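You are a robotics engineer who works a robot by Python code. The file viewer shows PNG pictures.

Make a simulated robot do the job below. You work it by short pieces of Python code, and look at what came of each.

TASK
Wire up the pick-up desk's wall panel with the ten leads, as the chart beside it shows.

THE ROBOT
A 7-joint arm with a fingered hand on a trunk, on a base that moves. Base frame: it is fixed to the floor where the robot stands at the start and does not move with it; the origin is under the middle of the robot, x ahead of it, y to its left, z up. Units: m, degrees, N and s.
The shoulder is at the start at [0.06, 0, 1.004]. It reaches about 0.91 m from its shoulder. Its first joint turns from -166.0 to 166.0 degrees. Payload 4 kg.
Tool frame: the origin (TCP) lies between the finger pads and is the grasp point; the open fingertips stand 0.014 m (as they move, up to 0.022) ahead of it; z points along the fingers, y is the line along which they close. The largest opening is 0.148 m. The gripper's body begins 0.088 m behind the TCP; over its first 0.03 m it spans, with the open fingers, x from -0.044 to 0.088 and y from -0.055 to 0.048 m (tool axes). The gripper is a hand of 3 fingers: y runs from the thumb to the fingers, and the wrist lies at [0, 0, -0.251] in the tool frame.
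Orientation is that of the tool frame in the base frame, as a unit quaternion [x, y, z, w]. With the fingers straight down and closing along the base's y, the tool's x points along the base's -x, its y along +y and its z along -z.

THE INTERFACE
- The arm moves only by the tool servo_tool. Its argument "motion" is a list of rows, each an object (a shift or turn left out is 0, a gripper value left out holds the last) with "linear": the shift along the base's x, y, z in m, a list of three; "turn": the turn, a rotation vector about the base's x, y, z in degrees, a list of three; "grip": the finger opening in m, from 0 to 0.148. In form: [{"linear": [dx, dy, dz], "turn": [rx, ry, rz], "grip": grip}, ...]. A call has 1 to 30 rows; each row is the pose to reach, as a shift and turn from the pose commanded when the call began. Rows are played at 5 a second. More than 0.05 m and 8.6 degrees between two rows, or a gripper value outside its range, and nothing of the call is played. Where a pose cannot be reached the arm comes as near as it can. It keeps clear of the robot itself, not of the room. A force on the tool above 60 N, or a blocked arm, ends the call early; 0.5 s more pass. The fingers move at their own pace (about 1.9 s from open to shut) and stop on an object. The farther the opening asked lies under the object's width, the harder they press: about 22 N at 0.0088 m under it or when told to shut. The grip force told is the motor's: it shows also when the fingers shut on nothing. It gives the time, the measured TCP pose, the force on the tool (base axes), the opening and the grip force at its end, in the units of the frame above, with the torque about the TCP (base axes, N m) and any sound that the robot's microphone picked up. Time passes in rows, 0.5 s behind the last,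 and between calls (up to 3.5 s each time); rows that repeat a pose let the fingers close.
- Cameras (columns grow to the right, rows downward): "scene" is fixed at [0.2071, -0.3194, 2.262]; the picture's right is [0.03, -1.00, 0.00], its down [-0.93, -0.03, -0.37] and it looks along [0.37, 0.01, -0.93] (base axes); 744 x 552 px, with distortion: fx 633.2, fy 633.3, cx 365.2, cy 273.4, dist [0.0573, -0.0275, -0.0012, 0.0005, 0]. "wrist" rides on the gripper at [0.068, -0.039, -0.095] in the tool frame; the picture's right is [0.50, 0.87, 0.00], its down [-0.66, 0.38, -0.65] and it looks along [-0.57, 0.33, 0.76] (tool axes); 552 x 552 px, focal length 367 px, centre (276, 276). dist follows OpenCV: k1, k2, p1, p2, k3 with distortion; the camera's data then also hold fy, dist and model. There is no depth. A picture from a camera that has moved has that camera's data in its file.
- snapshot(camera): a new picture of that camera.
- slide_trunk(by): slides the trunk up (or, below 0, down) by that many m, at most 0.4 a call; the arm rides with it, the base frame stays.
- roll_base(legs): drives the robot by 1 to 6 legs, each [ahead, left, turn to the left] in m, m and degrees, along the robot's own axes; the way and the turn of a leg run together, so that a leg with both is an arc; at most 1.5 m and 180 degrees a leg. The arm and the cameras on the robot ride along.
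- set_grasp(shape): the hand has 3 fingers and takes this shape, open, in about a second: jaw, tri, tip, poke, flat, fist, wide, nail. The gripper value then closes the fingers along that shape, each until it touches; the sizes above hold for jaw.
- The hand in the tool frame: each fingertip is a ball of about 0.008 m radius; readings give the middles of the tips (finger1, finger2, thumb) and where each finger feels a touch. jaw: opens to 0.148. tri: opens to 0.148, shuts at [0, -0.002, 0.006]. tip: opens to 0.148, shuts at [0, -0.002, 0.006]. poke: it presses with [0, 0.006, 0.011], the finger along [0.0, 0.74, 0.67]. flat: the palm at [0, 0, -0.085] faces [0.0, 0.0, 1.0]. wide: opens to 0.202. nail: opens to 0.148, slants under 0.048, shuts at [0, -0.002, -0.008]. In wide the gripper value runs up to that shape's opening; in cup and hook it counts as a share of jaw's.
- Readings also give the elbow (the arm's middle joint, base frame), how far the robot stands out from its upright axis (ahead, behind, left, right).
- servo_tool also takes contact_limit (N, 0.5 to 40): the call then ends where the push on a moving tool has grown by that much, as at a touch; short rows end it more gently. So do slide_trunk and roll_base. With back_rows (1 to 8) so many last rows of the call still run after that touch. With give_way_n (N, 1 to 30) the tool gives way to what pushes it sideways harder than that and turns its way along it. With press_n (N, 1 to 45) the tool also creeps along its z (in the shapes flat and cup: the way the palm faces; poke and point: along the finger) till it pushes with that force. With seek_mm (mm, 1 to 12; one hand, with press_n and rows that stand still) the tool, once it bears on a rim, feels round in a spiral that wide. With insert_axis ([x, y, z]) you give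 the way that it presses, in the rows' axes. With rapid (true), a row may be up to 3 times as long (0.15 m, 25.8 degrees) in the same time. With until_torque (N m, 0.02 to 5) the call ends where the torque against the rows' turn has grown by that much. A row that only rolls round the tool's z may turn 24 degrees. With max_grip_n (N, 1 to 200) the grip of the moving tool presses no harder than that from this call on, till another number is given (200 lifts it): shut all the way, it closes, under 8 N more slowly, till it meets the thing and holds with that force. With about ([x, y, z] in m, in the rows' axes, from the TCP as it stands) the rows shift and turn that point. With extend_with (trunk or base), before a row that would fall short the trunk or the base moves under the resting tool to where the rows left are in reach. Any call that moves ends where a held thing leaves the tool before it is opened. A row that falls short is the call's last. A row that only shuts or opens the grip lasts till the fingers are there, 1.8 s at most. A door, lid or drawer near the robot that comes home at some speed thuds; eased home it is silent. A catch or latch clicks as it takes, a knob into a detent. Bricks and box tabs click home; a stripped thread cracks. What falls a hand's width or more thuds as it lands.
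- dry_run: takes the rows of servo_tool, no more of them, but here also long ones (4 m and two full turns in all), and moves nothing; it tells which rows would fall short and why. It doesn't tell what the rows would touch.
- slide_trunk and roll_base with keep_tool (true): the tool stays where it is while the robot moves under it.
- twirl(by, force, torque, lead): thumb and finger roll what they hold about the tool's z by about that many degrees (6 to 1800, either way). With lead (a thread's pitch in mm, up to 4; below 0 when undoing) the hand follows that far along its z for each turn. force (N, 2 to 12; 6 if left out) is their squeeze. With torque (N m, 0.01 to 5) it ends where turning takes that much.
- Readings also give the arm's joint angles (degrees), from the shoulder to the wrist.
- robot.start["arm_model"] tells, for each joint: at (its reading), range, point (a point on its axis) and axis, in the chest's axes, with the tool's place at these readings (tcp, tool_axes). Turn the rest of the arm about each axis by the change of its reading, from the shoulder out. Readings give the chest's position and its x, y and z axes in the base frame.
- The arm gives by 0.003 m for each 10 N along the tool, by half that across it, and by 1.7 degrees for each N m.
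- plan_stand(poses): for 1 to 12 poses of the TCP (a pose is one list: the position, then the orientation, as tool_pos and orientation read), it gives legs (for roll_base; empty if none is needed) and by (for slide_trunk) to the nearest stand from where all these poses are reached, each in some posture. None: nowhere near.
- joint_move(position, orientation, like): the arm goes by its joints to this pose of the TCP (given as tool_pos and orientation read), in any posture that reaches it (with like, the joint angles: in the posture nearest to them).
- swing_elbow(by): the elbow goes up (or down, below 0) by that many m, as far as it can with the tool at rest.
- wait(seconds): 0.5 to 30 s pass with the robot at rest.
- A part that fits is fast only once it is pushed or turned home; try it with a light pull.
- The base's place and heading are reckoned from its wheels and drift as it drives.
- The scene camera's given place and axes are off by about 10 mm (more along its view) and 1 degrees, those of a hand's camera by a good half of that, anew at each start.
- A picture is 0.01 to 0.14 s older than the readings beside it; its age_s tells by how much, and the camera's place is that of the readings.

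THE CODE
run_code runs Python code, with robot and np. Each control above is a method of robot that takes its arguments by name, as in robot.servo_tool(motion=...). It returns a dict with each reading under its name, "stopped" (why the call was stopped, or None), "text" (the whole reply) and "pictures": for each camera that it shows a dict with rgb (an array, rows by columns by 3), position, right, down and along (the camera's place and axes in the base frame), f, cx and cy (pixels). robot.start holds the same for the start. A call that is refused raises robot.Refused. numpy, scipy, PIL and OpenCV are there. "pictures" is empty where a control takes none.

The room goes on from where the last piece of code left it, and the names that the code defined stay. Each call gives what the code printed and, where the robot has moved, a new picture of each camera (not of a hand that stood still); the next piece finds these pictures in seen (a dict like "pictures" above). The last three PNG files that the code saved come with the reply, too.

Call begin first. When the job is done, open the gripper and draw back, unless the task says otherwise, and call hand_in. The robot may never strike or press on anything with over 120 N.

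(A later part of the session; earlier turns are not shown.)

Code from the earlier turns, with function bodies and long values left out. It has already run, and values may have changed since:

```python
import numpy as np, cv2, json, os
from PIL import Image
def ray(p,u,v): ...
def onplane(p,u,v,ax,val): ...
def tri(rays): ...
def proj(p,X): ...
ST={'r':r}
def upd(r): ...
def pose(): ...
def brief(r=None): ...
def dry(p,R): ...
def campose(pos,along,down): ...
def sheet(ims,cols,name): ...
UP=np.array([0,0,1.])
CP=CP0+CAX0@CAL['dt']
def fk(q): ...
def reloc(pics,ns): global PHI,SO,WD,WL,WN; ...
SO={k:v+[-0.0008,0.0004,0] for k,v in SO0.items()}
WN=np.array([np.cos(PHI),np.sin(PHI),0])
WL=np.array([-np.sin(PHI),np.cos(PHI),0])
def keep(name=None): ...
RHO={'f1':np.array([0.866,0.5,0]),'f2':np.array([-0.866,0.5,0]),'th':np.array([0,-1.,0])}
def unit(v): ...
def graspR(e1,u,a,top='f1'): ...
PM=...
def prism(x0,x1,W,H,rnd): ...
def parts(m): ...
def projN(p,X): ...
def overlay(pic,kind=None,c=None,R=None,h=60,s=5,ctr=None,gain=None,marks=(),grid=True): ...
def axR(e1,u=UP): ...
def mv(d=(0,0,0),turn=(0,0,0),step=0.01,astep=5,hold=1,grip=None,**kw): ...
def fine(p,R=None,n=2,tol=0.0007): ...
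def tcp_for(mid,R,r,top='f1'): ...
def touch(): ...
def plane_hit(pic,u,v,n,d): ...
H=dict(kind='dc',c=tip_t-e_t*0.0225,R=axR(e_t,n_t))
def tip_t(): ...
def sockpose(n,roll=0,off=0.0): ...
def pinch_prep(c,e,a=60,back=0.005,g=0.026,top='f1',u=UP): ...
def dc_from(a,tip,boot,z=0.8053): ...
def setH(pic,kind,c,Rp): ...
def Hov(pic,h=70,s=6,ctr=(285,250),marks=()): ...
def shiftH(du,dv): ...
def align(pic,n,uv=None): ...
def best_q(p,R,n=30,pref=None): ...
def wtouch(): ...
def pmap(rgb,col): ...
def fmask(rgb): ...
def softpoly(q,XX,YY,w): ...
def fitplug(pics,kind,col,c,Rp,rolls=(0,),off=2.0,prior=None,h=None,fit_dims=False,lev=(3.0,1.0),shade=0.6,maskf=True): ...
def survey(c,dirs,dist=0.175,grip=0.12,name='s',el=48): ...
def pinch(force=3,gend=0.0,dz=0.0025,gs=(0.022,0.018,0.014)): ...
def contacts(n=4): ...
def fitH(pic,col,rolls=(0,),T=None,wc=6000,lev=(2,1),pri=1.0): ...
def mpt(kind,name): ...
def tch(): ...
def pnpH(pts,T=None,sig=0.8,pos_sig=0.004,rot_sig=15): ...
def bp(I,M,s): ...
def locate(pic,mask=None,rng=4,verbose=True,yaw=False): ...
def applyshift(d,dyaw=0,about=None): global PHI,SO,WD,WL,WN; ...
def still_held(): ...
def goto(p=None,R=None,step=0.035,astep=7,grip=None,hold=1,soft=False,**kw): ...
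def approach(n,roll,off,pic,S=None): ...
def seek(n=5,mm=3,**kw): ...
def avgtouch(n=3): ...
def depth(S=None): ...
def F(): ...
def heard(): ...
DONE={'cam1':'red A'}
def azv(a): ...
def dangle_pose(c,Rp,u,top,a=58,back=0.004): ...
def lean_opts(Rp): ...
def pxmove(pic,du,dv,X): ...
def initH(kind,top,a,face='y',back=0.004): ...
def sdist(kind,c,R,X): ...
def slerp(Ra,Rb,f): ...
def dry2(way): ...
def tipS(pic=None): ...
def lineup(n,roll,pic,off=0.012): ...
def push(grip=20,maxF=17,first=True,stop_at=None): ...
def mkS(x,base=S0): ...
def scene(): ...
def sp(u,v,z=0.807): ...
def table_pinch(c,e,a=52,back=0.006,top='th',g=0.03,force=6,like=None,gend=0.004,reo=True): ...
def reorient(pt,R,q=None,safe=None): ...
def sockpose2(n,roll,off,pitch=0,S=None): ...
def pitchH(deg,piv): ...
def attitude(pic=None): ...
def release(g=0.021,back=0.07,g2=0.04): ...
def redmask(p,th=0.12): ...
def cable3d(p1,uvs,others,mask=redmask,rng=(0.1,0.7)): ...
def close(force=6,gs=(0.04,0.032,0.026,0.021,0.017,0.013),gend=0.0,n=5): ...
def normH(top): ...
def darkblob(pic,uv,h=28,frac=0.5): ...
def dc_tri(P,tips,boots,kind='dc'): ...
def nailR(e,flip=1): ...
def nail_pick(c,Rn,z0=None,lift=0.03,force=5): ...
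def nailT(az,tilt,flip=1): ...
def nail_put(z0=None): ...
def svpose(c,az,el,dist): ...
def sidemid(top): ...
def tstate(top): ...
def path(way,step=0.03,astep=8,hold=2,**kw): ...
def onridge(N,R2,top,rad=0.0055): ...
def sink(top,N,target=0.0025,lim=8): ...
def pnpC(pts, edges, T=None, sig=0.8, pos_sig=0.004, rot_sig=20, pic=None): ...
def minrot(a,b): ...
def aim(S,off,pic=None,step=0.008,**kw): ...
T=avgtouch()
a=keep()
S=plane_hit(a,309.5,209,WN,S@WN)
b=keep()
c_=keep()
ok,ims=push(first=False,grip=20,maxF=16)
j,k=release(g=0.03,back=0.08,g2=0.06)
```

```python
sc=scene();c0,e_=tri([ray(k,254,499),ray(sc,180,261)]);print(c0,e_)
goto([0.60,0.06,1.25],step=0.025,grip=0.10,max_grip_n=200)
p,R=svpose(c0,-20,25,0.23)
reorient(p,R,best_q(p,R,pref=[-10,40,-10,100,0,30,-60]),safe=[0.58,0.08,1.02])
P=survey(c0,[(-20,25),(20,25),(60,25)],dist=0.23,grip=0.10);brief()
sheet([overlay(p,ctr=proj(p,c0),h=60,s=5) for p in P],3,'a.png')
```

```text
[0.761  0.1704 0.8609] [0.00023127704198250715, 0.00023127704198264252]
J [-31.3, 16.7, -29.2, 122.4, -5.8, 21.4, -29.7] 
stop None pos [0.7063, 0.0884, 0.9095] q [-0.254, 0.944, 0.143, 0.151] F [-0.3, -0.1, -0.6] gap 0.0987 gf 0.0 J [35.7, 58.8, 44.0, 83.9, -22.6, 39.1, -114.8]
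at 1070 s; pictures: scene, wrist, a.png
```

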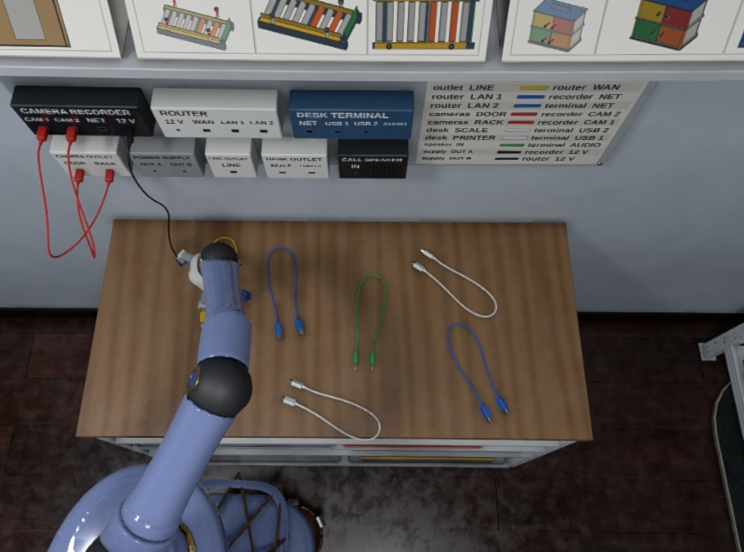

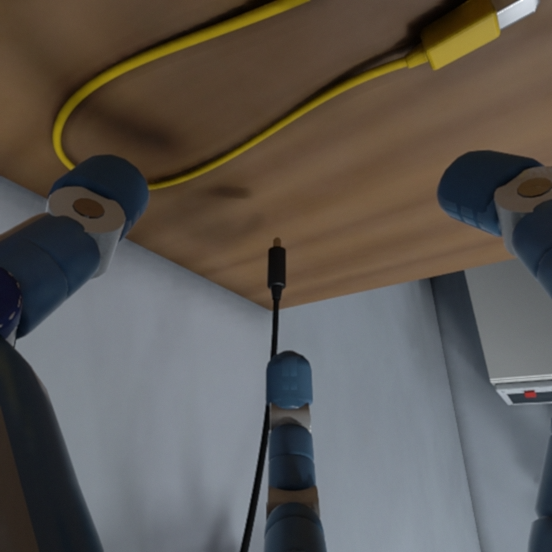

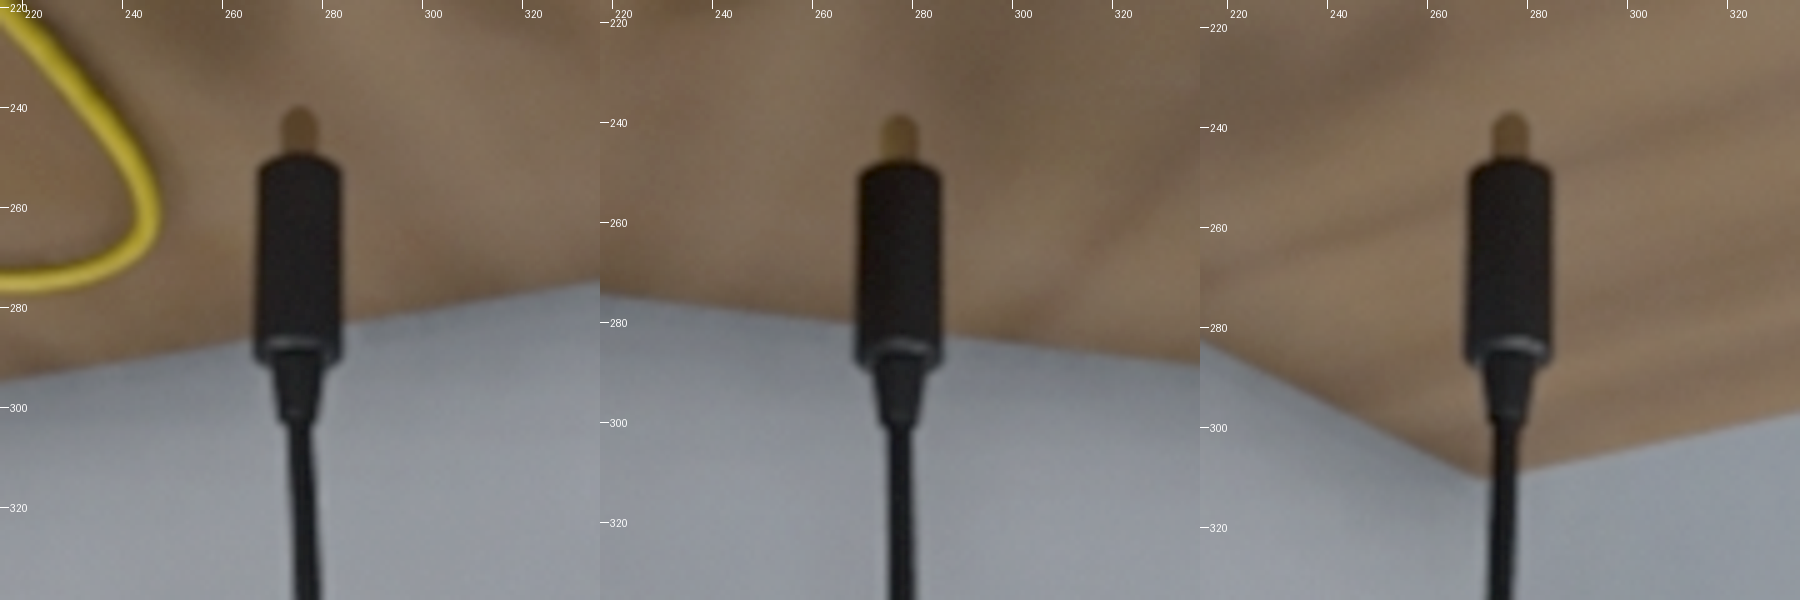

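```python
c,e=dc_tri(P,[(275.5,243.5),(277.5,242.5),(276.7,240.5)],[(275,302.5),(277.5,300.5),(276,299)])
Rp=axR(e,azv(0));u=azv(215)
def grab_dangle(c,Rp,u,kind,a=62,back=0.005,top='f1',g=0.05):
    pg,Rg=dangle_pose(c,Rp,u,top,a=a,back=back)
    print(dry2([(pg+u*0.08+[0,0,0.02],Rg),(pg,Rg)]))
    goto(pg+u*0.08+[0,0,0.02],Rg,grip=g,max_grip_n=200);goto(pg+u*0.03,Rg,step=0.01);fine(pg,Rg);a=keep();brief()
    setH(a,kind,c,Rp);return a
a=grab_dangle(c,Rp,u,'dc')
overlay(a,'dc',c,Rp,h=90,s=4).save('b.png')
```

```text
tip [0.7603 0.1706 0.8363] boot [0.7603 0.1703 0.8772] len 0.0409 err [0.0006 0.0006 0.0002] [0.0005 0.0004 0.0002] az 89.8
every row is in reach
stop None pos [0.7582, 0.1681, 0.8659] q [-0.518, 0.819, 0.016, 0.246] F [-0.9, -0.1, -0.3] gap 0.0497 gf 0.0 J [22.4, 63.7, 39.1, 81.9, -41.2, 22.9, -127.4]
at 1076 s; pictures: scene, wrist, b.png
```

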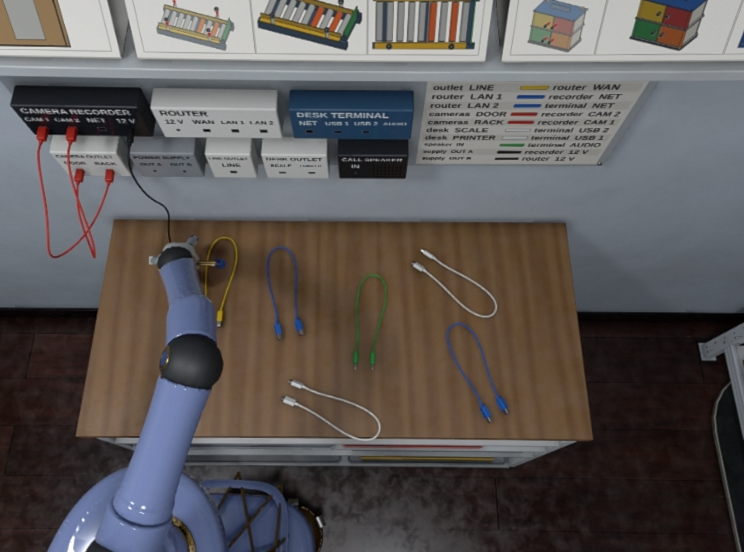

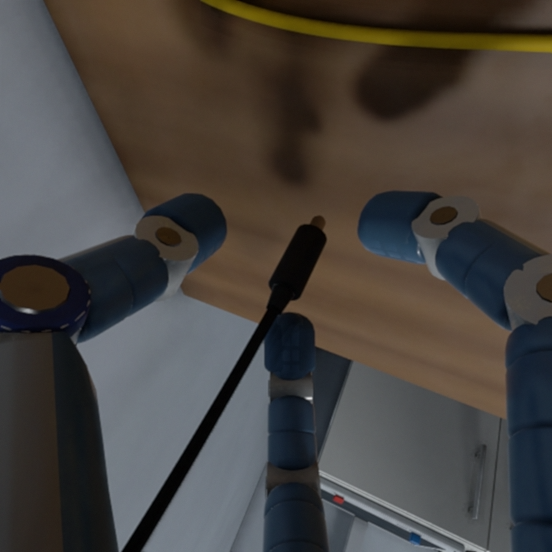

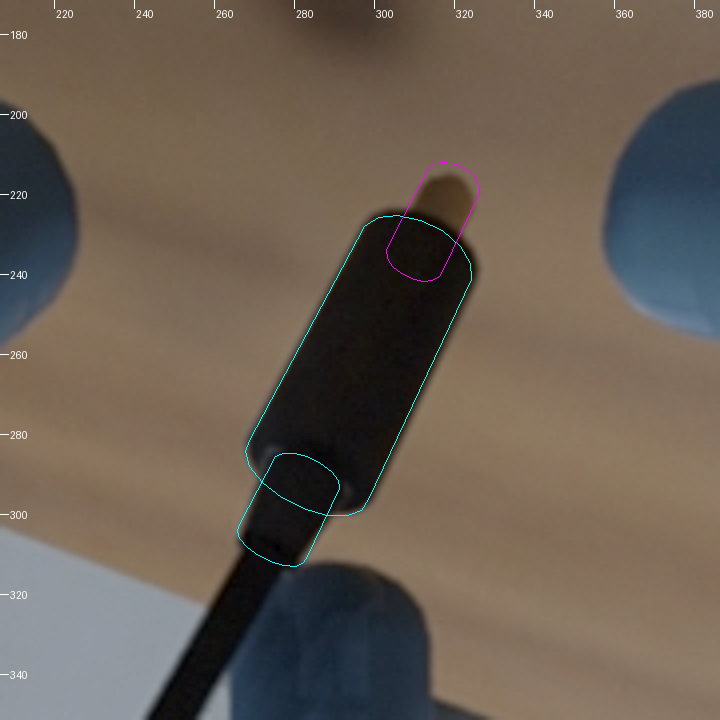

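```python
PM['dc']['Lb']=0.008
close(8);initH('dc','f1',66,back=0.005);H['c']=H['c']+RHO['f1']*0.004
p0,R0=pose();pS,RS=sockpose('outa',170,0.035);print((RS*R0.inv()).as_rotvec(degrees=True))
way=[(np.array([0.745,0.16,0.93]),slerp(R0,RS,0.3)),(np.array([0.73,0.14,1.03]),slerp(R0,RS,0.75)),(pS+[-0.03,-0.01,-0.02],RS),(pS,RS),(pS+WN*0.045,RS)]
print(dry2(way))
for p,R in way: print(p.round(3),'wrist',(p+R.apply([0,0,-0.251])).round(3),'cam',(p+R.apply(CP)).round(3))
```

```text
tips [[0.0097, 0.0062, 0.004], [-0.0102, 0.0073, 0.0044], [-0.0002, -0.0137, 0.0045]] touch [[0.0044, 0.0031, 0.0063], [-0.0057, 0.0028, 0.004], [-0.0014, -0.0067, 0.0031]] gap 0.0156 gf 7.8 F [-0.3, -0.5, 0.7] [-0.01, -0.02, -0.02] stop None
[-52.3123 -79.7149  49.4543]
every row is in reach
[0.745 0.16  0.93 ] wrist [0.578 0.112 1.111] cam [0.721 0.072 1.008]
[0.73 0.14 1.03] wrist [0.502 0.066 1.106] cam [0.683 0.073 1.118]
[0.749 0.144 1.115] wrist [0.525 0.032 1.133] cam [0.685 0.085 1.198]
[0.779 0.154 1.135] wrist [0.555 0.042 1.153] cam [0.715 0.095 1.218]
[0.824 0.157 1.135] wrist [0.6   0.044 1.153] cam [0.76  0.098 1.218]
at 1080 s; pictures: scene, wrist
```

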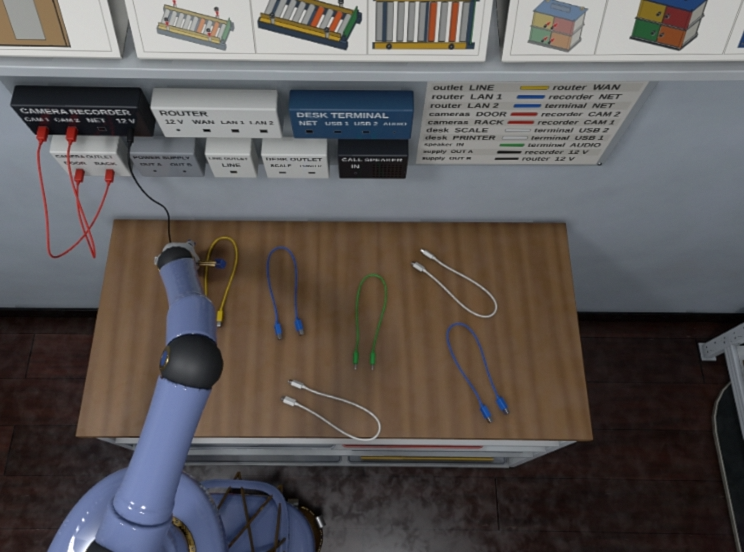

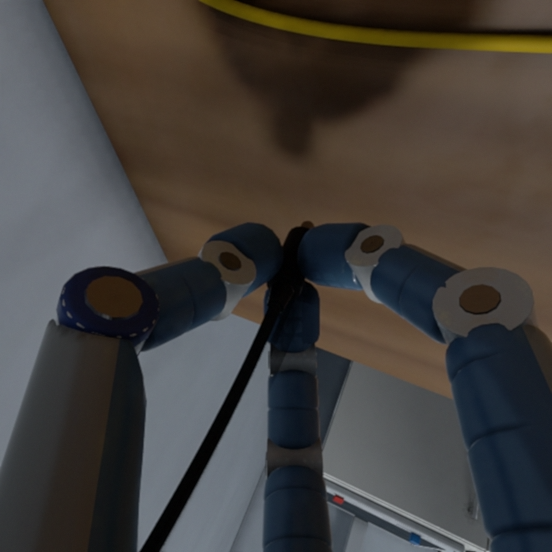

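```python
def follow(way,step=0.02,astep=5):
    for p,R in way:
        goto(p,R,step=step,astep=astep,hold=1);print([np.round(t*1000,1).tolist() for t in tch()],ST['r']['gripper_force'],ST['r']['finger_gap'],F())
        if len(tch())<2: print('LOST?');break
follow(way[:4])
T=avgtouch(2);a=keep();L=locate(a);brief()
def Hov2(a,marks=(),h=65,s=9,ctr=(295,262),gain=0.55): return overlay(a,H['kind'],a['tp']+a['tR'].apply(H['c']),a['tR']*H['R'],h=h,s=s,ctr=ctr,gain=gain,marks=marks)
Hov2(a,[SO['outa']+L[0]]).save('a.png')
```

```text
[[4.5, 2.1, 5.9], [-6.0, 2.1, 3.7], [-1.9, -7.1, 3.7]] 8.4 0.0156 [-0.5 -0.4  0.9]
[[3.7, 3.5, 4.8], [-6.4, 1.8, 3.9], [-0.8, -6.8, 2.9]] 8.0 0.0156 [-0.4  0.3  0. ]
[[4.1, 3.2, 4.3], [-6.2, 2.3, 4.1], [-1.6, -7.2, 2.7]] 8.0 0.0157 [ 0.4 -0.3 -0.9]
[[4.4, 2.2, 5.1], [-6.0, 3.3, 3.6], [-0.1, -7.2, 3.3]] 8.2 0.0157 [ 0.9 -0.1 -0.6]
locate n,t,z [-0.07  1.06  0.55] ncc 0.89 px 15877
stop None pos [0.779, 0.1545, 1.1359] q [0.716, -0.153, 0.532, -0.426] F [-0.3, -0.5, 0.4] gap 0.0158 gf 7.8 J [-44.8, 65.5, -71.9, 110.1, -19.7, -82.1, -152.9]
at 1088 s; pictures: scene, wrist, a.png
```

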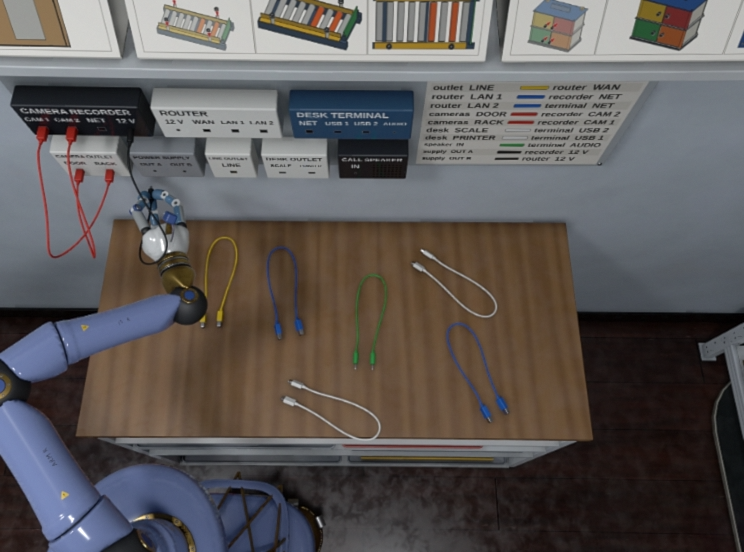

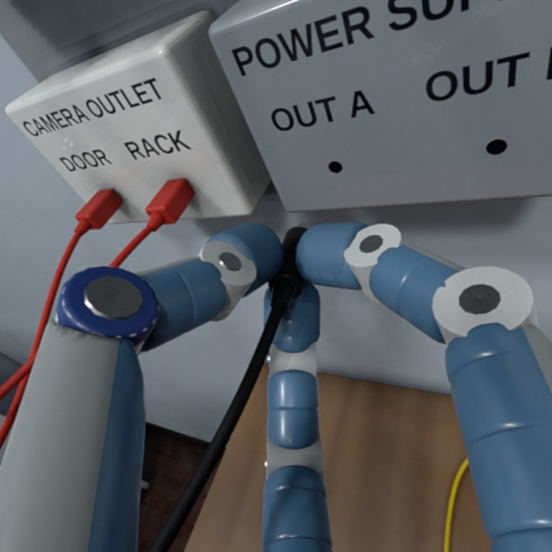

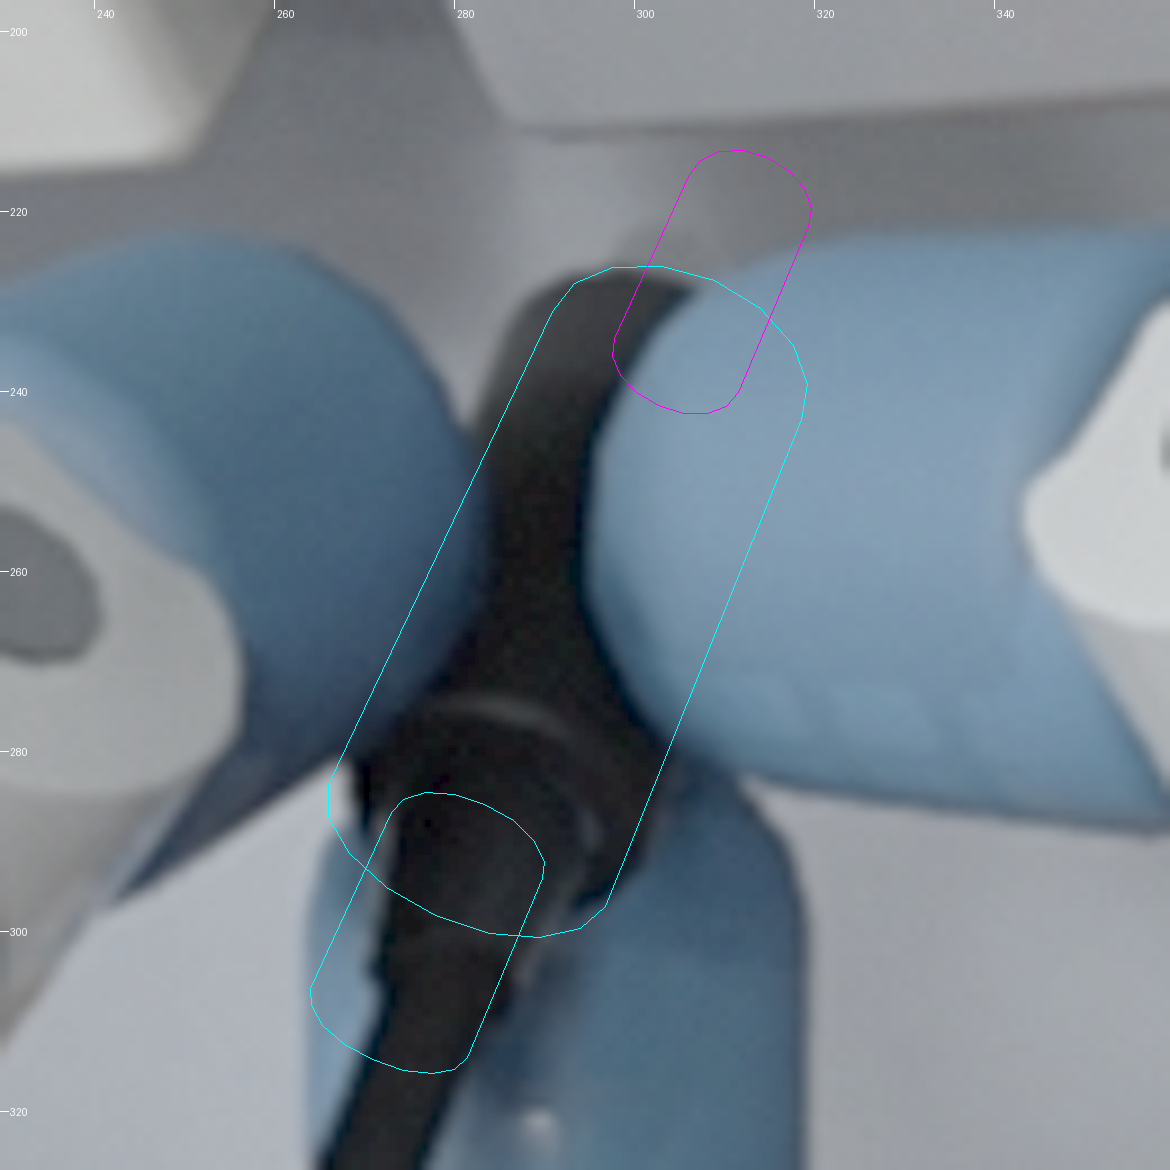

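```python
pnpC({'boot':(278.5,305.5),'tipc':(303,228.5)},[('b',(282.5,242)),('b',(285,235.5)),('b',(302,287)),('F',(290,228.7)),('F',(298,226.3)),('F',(305,228)),('R',(281,274)),('R',(290,276)),('R',(296,281)),('R',(298,295.5)),('R',(268.6,284))],T)
S=SO['outa']+L[0];aim(S,0.008,a);b=keep();L=locate(b);S1=SO['outa']+L[0];S=darkblob(b,proj(b,S1),h=14);print((S-S1)*1000);ST['S']=S;attitude(b)
Hov2(b,[S],h=60,s=7,ctr=(295,255)).save('a.png')
```

```text
dx [-0.3 -0.2  0.9 -3.1 -9.5] sd [0.3 0.2 0.5 0.7 0.6] res [ 0.2 -0.3  0.3 -2.2  0.1 -0.2  0.1  0.7  1.4  1.2  0.8  0.5  0.8  1.1  0.4  0.   0.6 -0.8]
c [0.0006 0.0003 0.0105] e [0.1884 0.1718 0.9669] angle 14.8 tip [0.0048 0.0041 0.0322] contacts [array([-4.1,  5.9, -1.3]), array([-8.1, -2.7,  5.8]), array([-8.9, -2.8, -4.8])]
move [25.   2.6 -1.4] [ 0.3 -4.8 -8.8]
locate n,t,z [-0.86  0.63  0.7 ] ncc 0.94 px 12373
blob px 140 size 5.3 5.0
[ 0.8475  0.3147 -0.4445]
nose yaw(left+) -0.1 pitch(up+) -0.2 roll 170.4 tip [-8.1 -0.5 -0.5]
at 1089 s; pictures: scene, wrist, a.png
```

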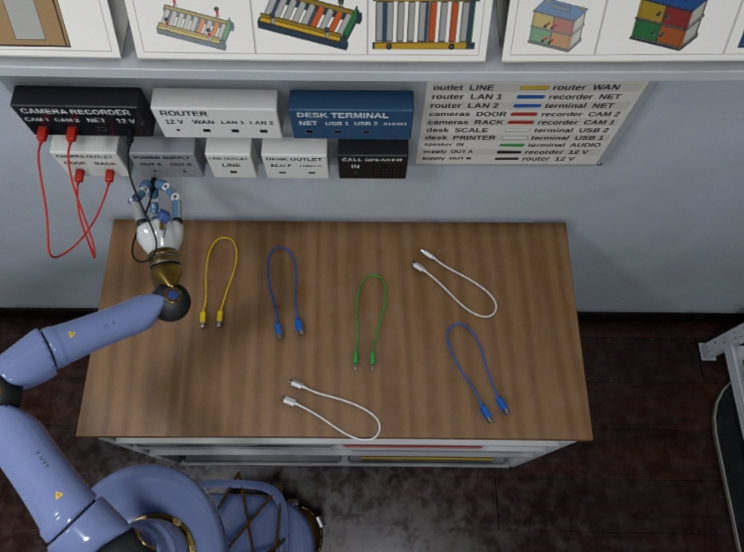

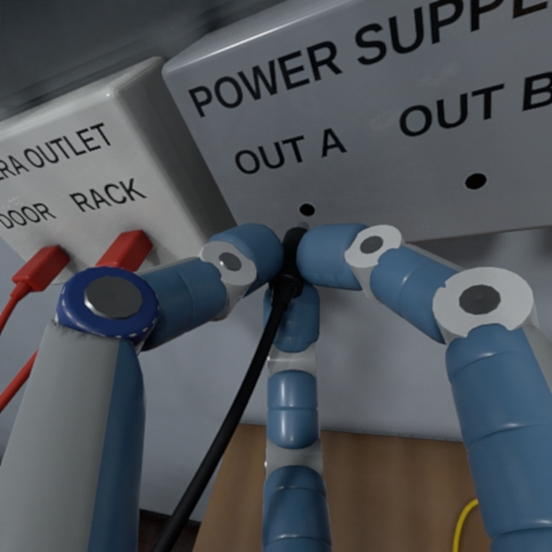

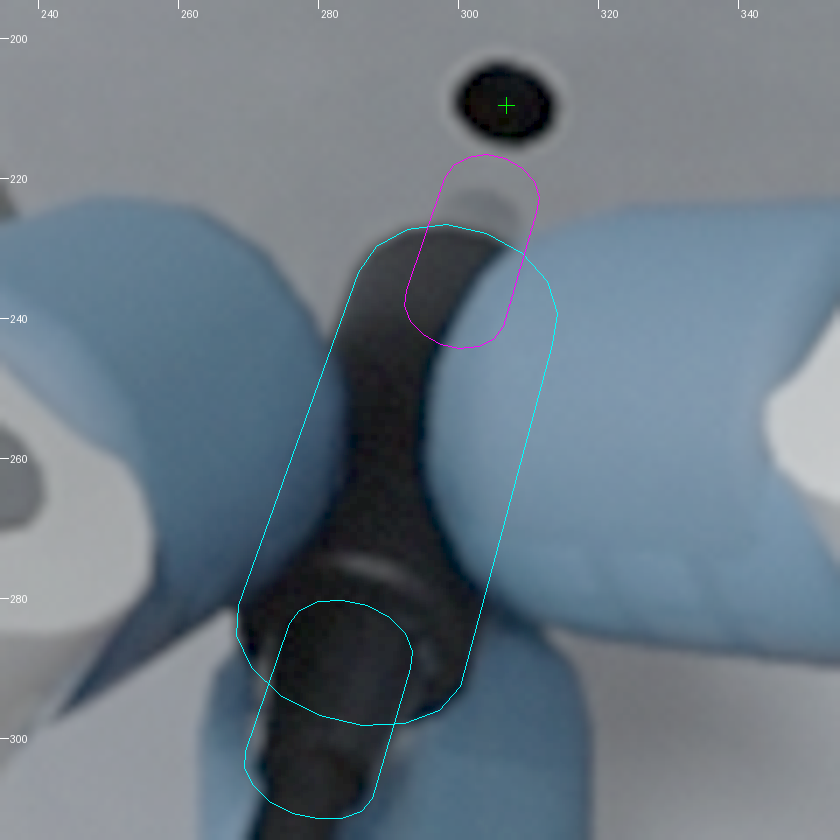

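```python
d=tipS(b);mv((-WL*(d[1]+0.2)-UP*d[2]+WN*(-d[0]-4))/1000,hold=1)
ok,ims=push(maxF=16);touch()
sheet([Hov2(i,[S],h=60,s=5,ctr=(295,255)) for i in ims],2,'a.png')
```

```text
touch [ 2.1 -0.3 -0.2] [-0.6 -0.6  0.8] stopped in row 9: the force on the tool 
0 [ 2.4 -0.4  0.2] [-3.4 -0.8 -0.2] 20.3 [] 
1 [ 4.6 -1.   0.1] [-5.5 -0.9 -0.2] 19.5 [] 
2 [ 4.8 -1.3 -0.3] [-7.7 -1.   0.8] 20.0 [] 
3 [ 5.8 -1.3  0. ] [-10.2  -1.    0.2] 20.0 [] 
4 [ 8.  -1.6 -0.1] [-9.3 -0.7  0.9] 19.8 [] 
5 [11.  -1.4  0.3] [-8.9 -0.2  0.4] 20.4 ['heard: snap'] 
seated [10.8 -1.3  0.4] [-4.9  1.2 -0.1]
tips [[0.0077, 0.0054, 0.0032], [-0.0111, 0.0053, 0.0033], [0.0001, -0.0118, 0.004]] touch [[0.0043, 0.002, 0.0042], [-0.0058, 0.0014, 0.0026], [-0.0014, -0.0072, 0.0035]] gap 0.0164 gf 20.1 F [-5.0, 0.9, -0.1] None stop None
at 1101 s; pictures: scene, wrist, a.png
```

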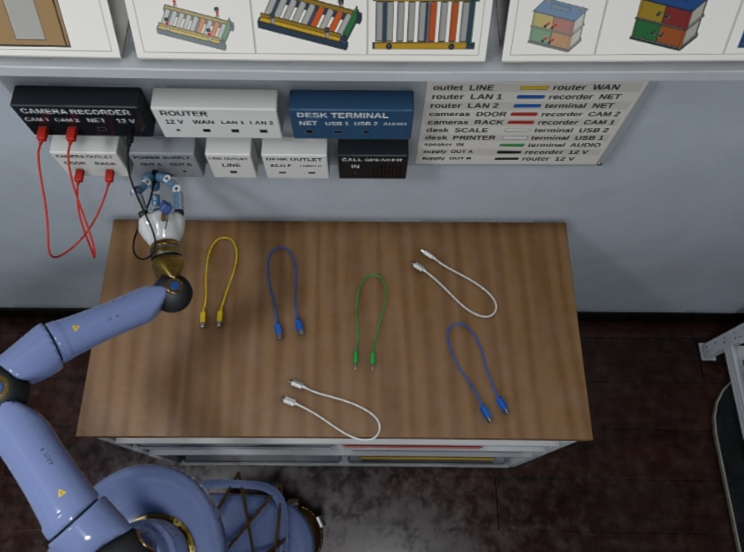

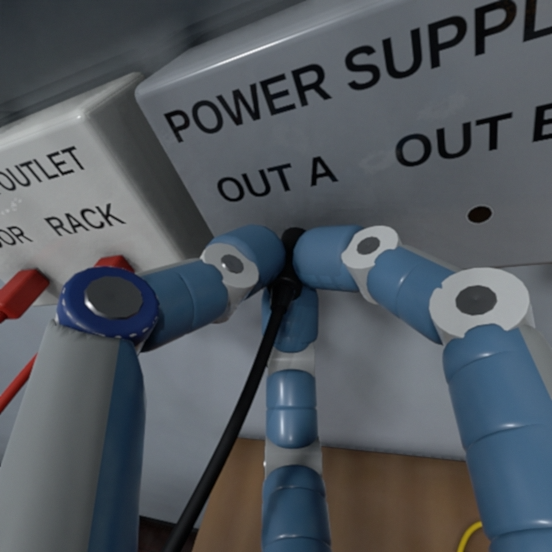

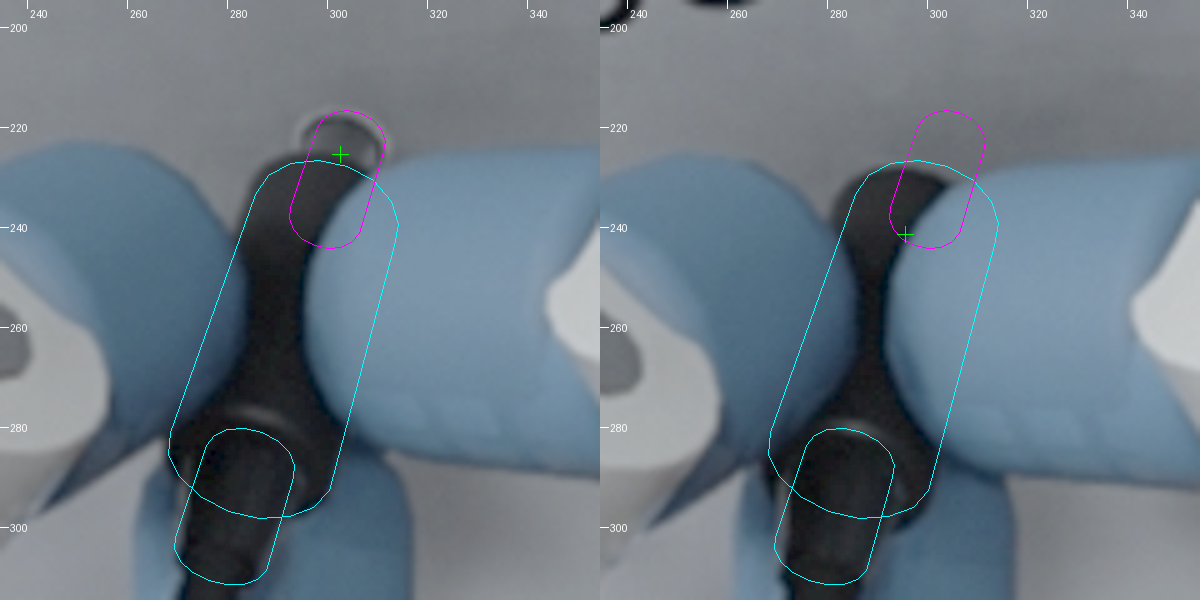

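```python
DONE['outa']='black 1'
def release(g=0.03,away=(-0.07,-0.07,0),g2=0.045):
    f=F()
    if f[0]<-1.5: mv(WN*max(f[0]*0.0004,-0.004),step=0.002,hold=0)
    upd(robot.servo_tool(motion=[{'grip':g,'linear':[float(x) for x in -WN*0.001*i]} for i in (0.5,2,4,5,5)],max_grip_n=200));print('open',F(),ST['r'].get('touch'))
    zt=pose()[1].apply([0,0,1]);mv(-unit(zt+WN)*0.025,step=0.007,hold=0,grip=g2);j=keep()
    r=mv(away,step=0.015,contact_limit=3);print('withdrawn',r['stopped'],heard());return j,keep()
j,k=release()
sheet([overlay(i,'dc',S-WN*0.0125,axR(WN),h=60,s=5,gain=0.55) for i in (j,k)],2,'a.png')
```

```text
open [-0.  -0.4  0.2] None
withdrawn None []
at 1110 s; pictures: scene, wrist, a.png
```

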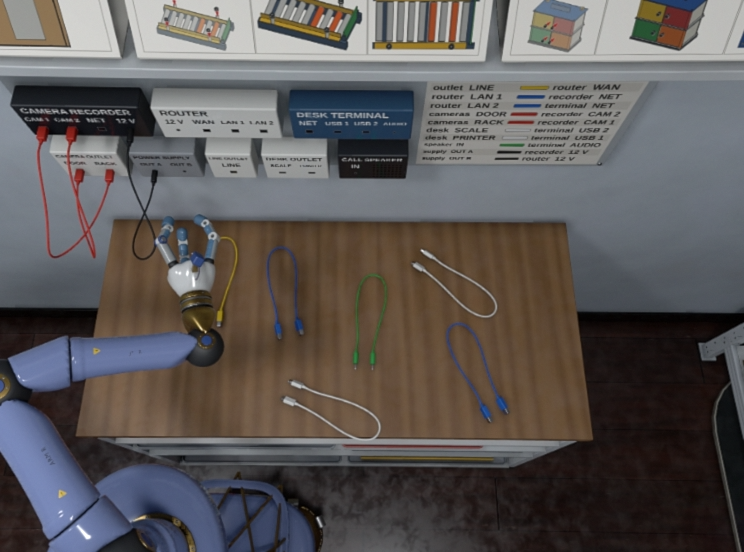

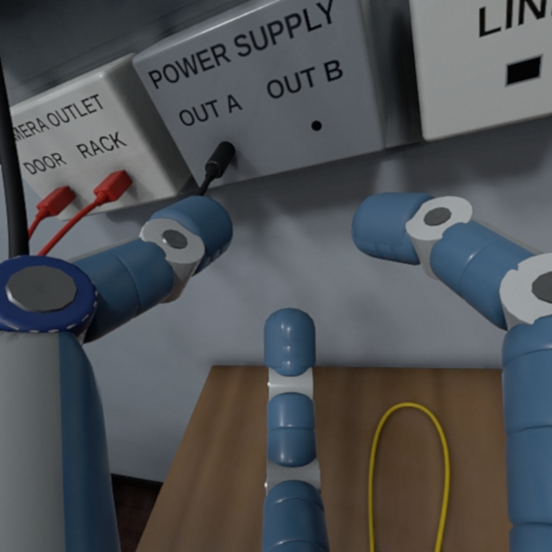

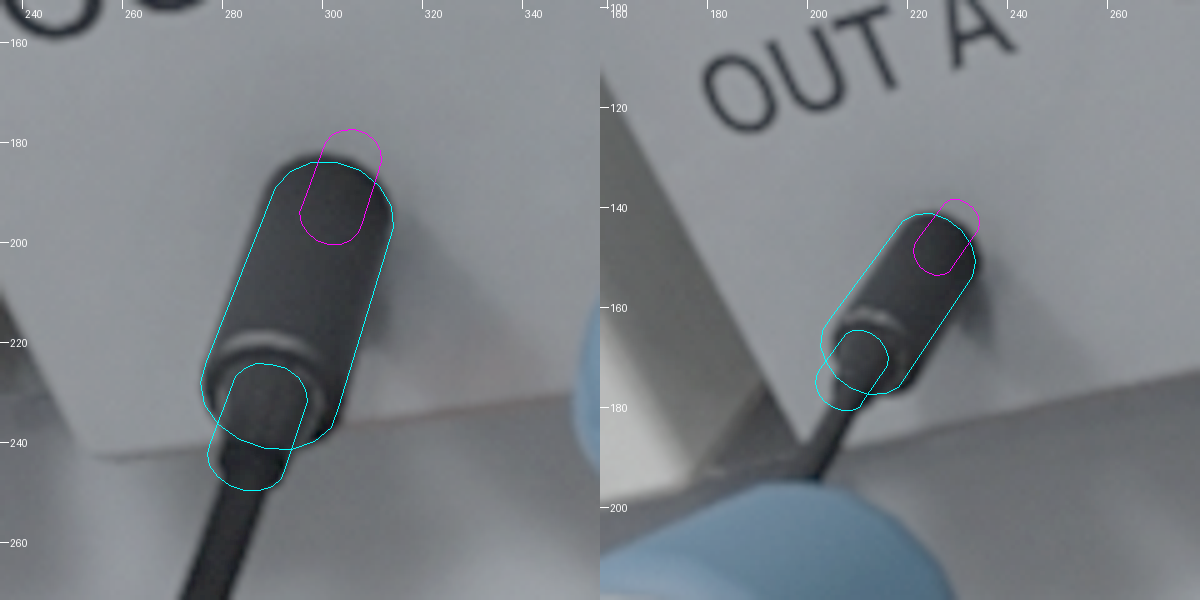

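```python
goto([0.60,0.0,1.13],step=0.025,grip=0.12)
p,R=campose([0.42,0.52,1.12],[0.15,0.15,-0.95],[0.98,0,0.15]);print(p)
q=best_q(p,R,pref=[50,30,0,90,0,60,0]);print(q)
reorient(p,R,q,safe=[0.50,0.1,1.02])
goto(p,R);a=keep();brief()
p2,R2=campose([0.35,0.55,1.12],[0.0,0.75,-0.65],[0.0,0.65,0.75]);print(dry(p2,R2).split('\n')[0])
goto(p2,R2);b=keep();brief()
sheet([Image.fromarray(i['rgb']).rotate(180).resize((828,828),Image.BICUBIC) for i in (a,b)],2,'a.png')
```

```text
[0.4405 0.5439 1.0039]
[-30.6646  64.3058  33.7698  46.5633  -0.6725  89.4485 -12.2004]
J [19.9, 39.9, 27.5, 89.3, -6.9, 86.1, -54.2] 
stop None pos [0.4427, 0.544, 1.0038] q [0.212, 0.935, -0.003, -0.284] F [0.7, -0.4, -0.7] gap 0.1198 gf 0.0 J [-31.5, 65.1, 32.7, 44.8, -0.1, 90.2, -12.7]
every row is in reach
stop None pos [0.3442, 0.6422, 1.0443] q [-0.5, 0.863, 0.058, 0.034] F [0.2, 0.1, -0.8] gap 0.1198 gf 0.0 J [-45.5, 49.9, 41.2, 64.7, -30.5, 68.0, -66.3]
at 1122 s; pictures: scene, wrist, a.png
```

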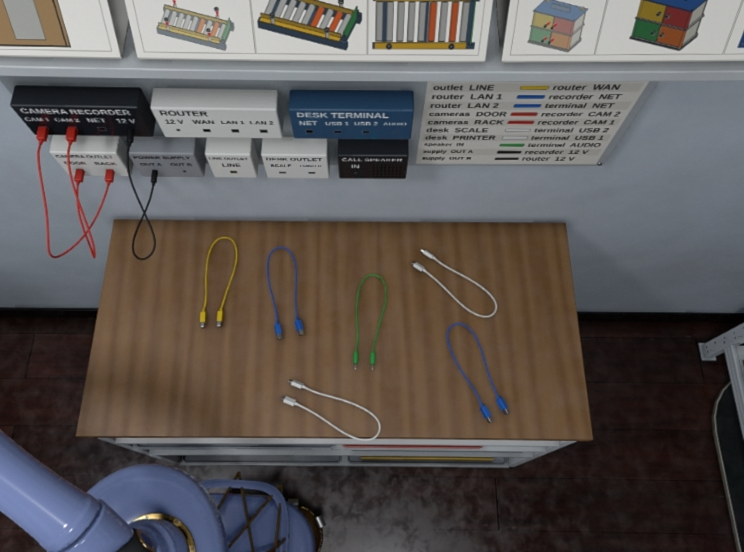

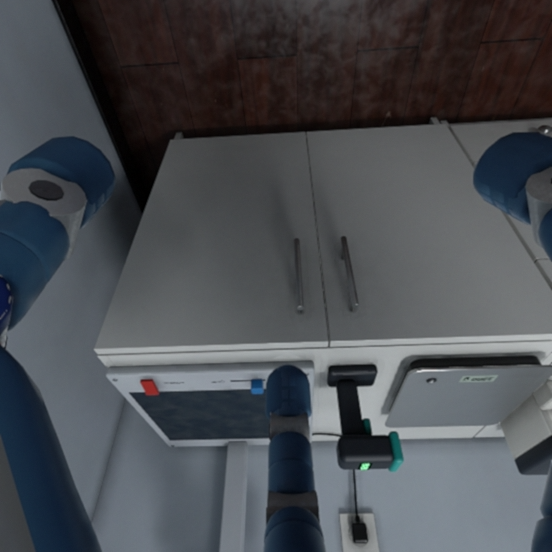

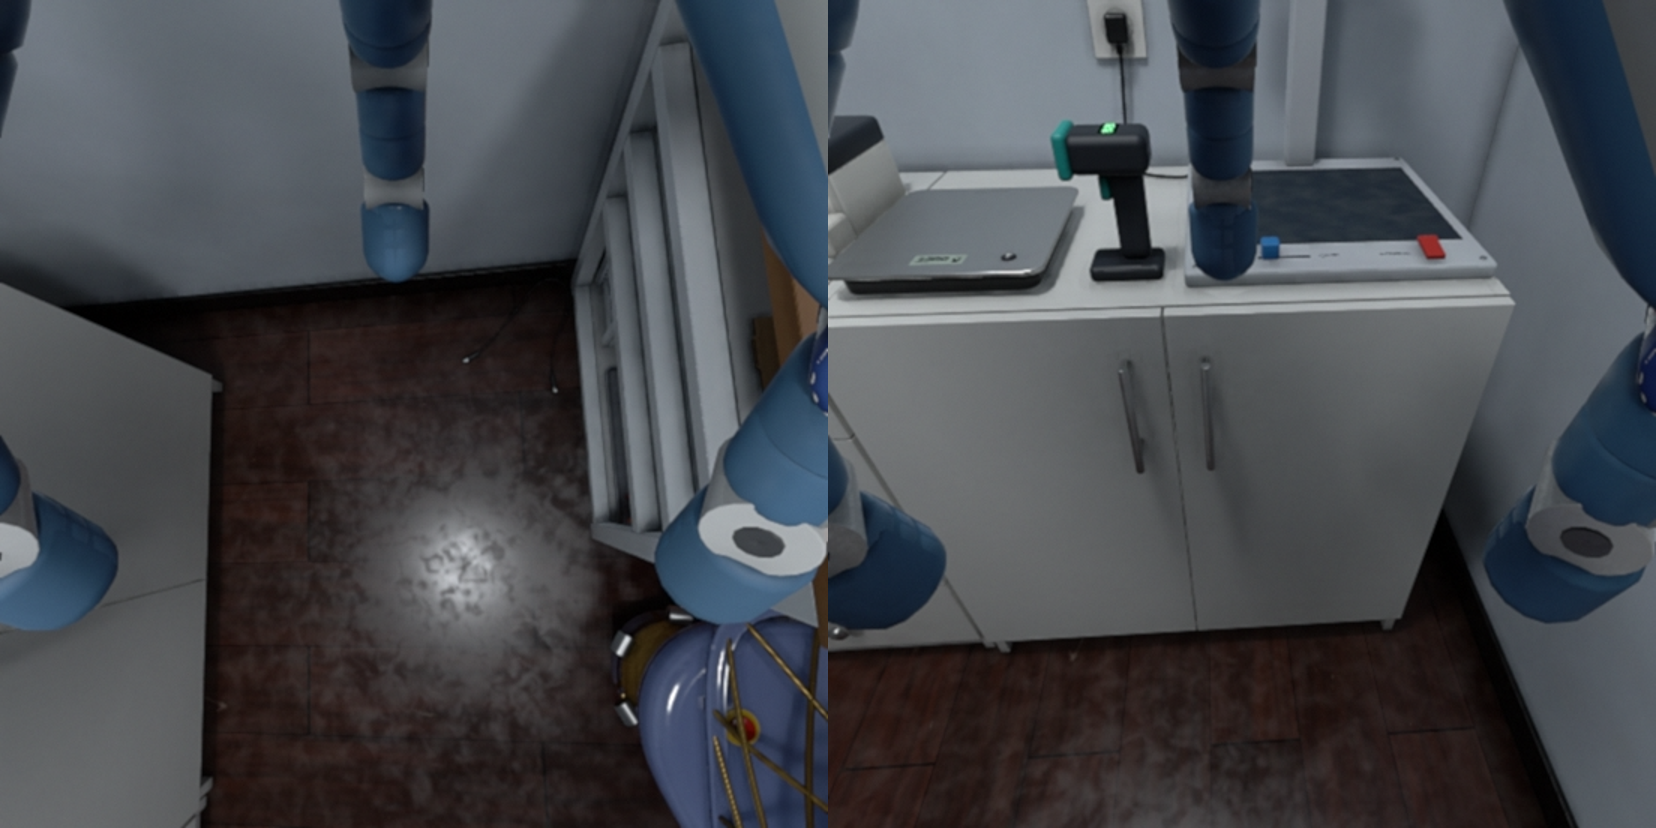

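```python
def rp(u,v,k=1.5): return (551.5-u/k,551.5-v/k)
for nm,uv in (('plugL',(466,360)),('plugR',(555,390)),('loop',(545,280)),('cab far',(215,385)),('cab near',(205,790)),('desk leg front',(593,535)),('desk leg back',(575,290)),('wall',(400,290))):
    print(nm,onplane(a,*rp(*uv),2,0.0).round(3))
print('cab top',onplane(b,*rp(1512-828,300),1,onplane(a,*rp(215,385),2,0.0)[1]).round(3))
c=onplane(a,*rp(478,352),2,0.005)
Rn=nailR(azv(140))
print(robot.plan_stand(poses=[[float(x) for x in np.r_[c[:2],0.0,Rn.as_quat()]],[float(x) for x in np.r_[c[:2],0.2,Rn.as_quat()]]]))
print(ST['r']['text'])
```

```text
plugL [0.714 0.59  0.   ]
plugR [0.649 0.41  0.   ]
loop [0.884 0.427 0.   ]
cab far [0.664 1.147 0.   ]
cab near [-0.157  1.096  0.   ]
desk leg front [0.365 0.343 0.   ]
desk leg back [0.86  0.367 0.   ]
wall [0.872 0.735 0.   ]
cab top [0.679 1.147 0.783]
{'stopped': None, 'text': 'legs: [[0.3, 0.6, 0.0]]\nby: -0.5', 'legs': [[0.3, 0.6, 0.0]], 'by': -0.5, 'pictures': {}}
time: 1121.8
tool_pos: [0.3442, 0.6422, 1.0443]
orientation: [-0.5, 0.863, 0.058, 0.034]
contact_force: [0.2, 0.1, -0.8]
torque: [-0.01, 0.02, -0.02]
finger_gap: 0.1198
gripper_force: 0.0
shape: jaw
fingertips: [[0.0583, 0.0339, 0.0065], [-0.0594, 0.0342, 0.0055], [-0.0006, -0.0682, 0.0056]]
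joint angles: [-45.5, 49.9, 41.2, 64.7, -30.5, 68.0, -66.3]
elbow: [0.2919, 0.2885, 1.3419]
joints allow a turn about the tool's z of: [270.0, -120.0]
trunk travel left (down, up): [-0.581, 0.009]
robot x, y, heading: [0.0607, 0.074, 0.9]
stands out: [0.369, 0.331, 0.645, 0.325]
chest position: [0.0588, 0.0743, 1.1458]
chest axes: [[0.9999, 0.0137, 0.0], [-0.0137, 0.9999, -0.0002], [0.0, 0.0002, 1.0]]
at 1122 s; pictures: scene, wrist
```

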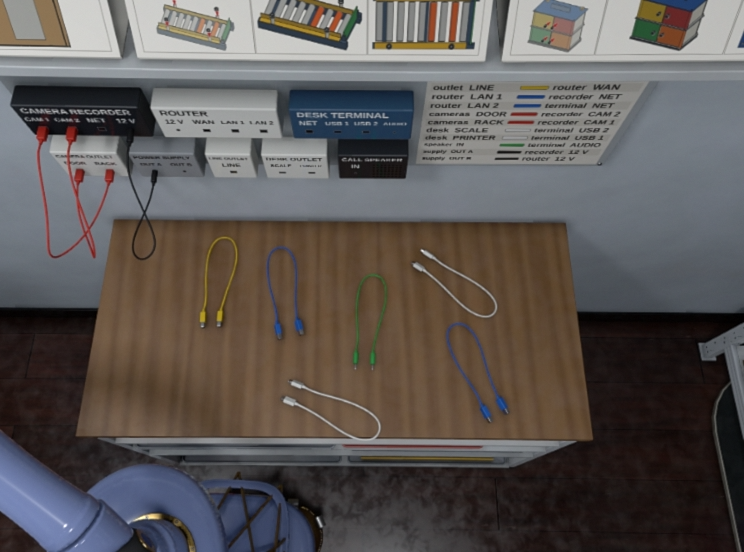

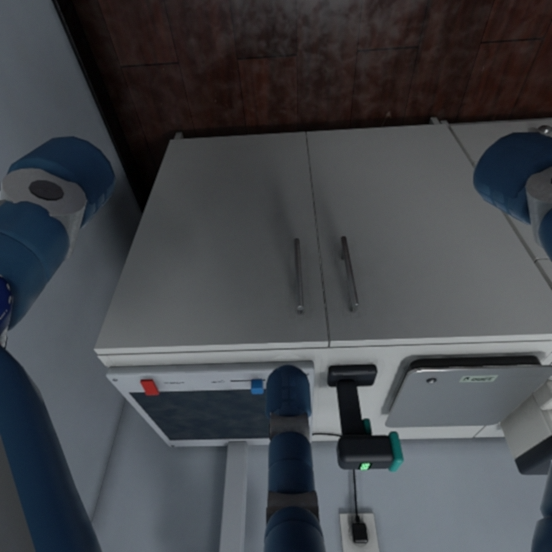

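```python
p,R=campose([0.42,0.074,1.12],[0.12,0.0,-0.99],[0.99,0,0.12])
goto([0.45,0.30,1.0],R,step=0.04);goto(p,R,step=0.04);brief()
r=upd(robot.roll_base(legs=[[-0.05,0,0],[0,0.64,0],[0,0,2]]));print(r['stopped'],r['robot x, y, heading'],r['stands out'])
a=keep();Image.fromarray(a['rgb']).rotate(180).resize((1104,1104),Image.BICUBIC).save('a.png')
```

```text
stop None pos [0.4354, 0.0786, 1.0003] q [0.246, 0.924, -0.075, -0.282] F [-0.3, -0.6, -0.3] gap 0.1198 gf 0.0 J [14.0, 32.2, 17.3, 104.8, -6.7, 78.6, -52.5]
None [0.0052, 0.7097, 2.3] [0.572, 0.333, 0.308, 0.307]
at 1132 s; pictures: scene, wrist, a.png
```

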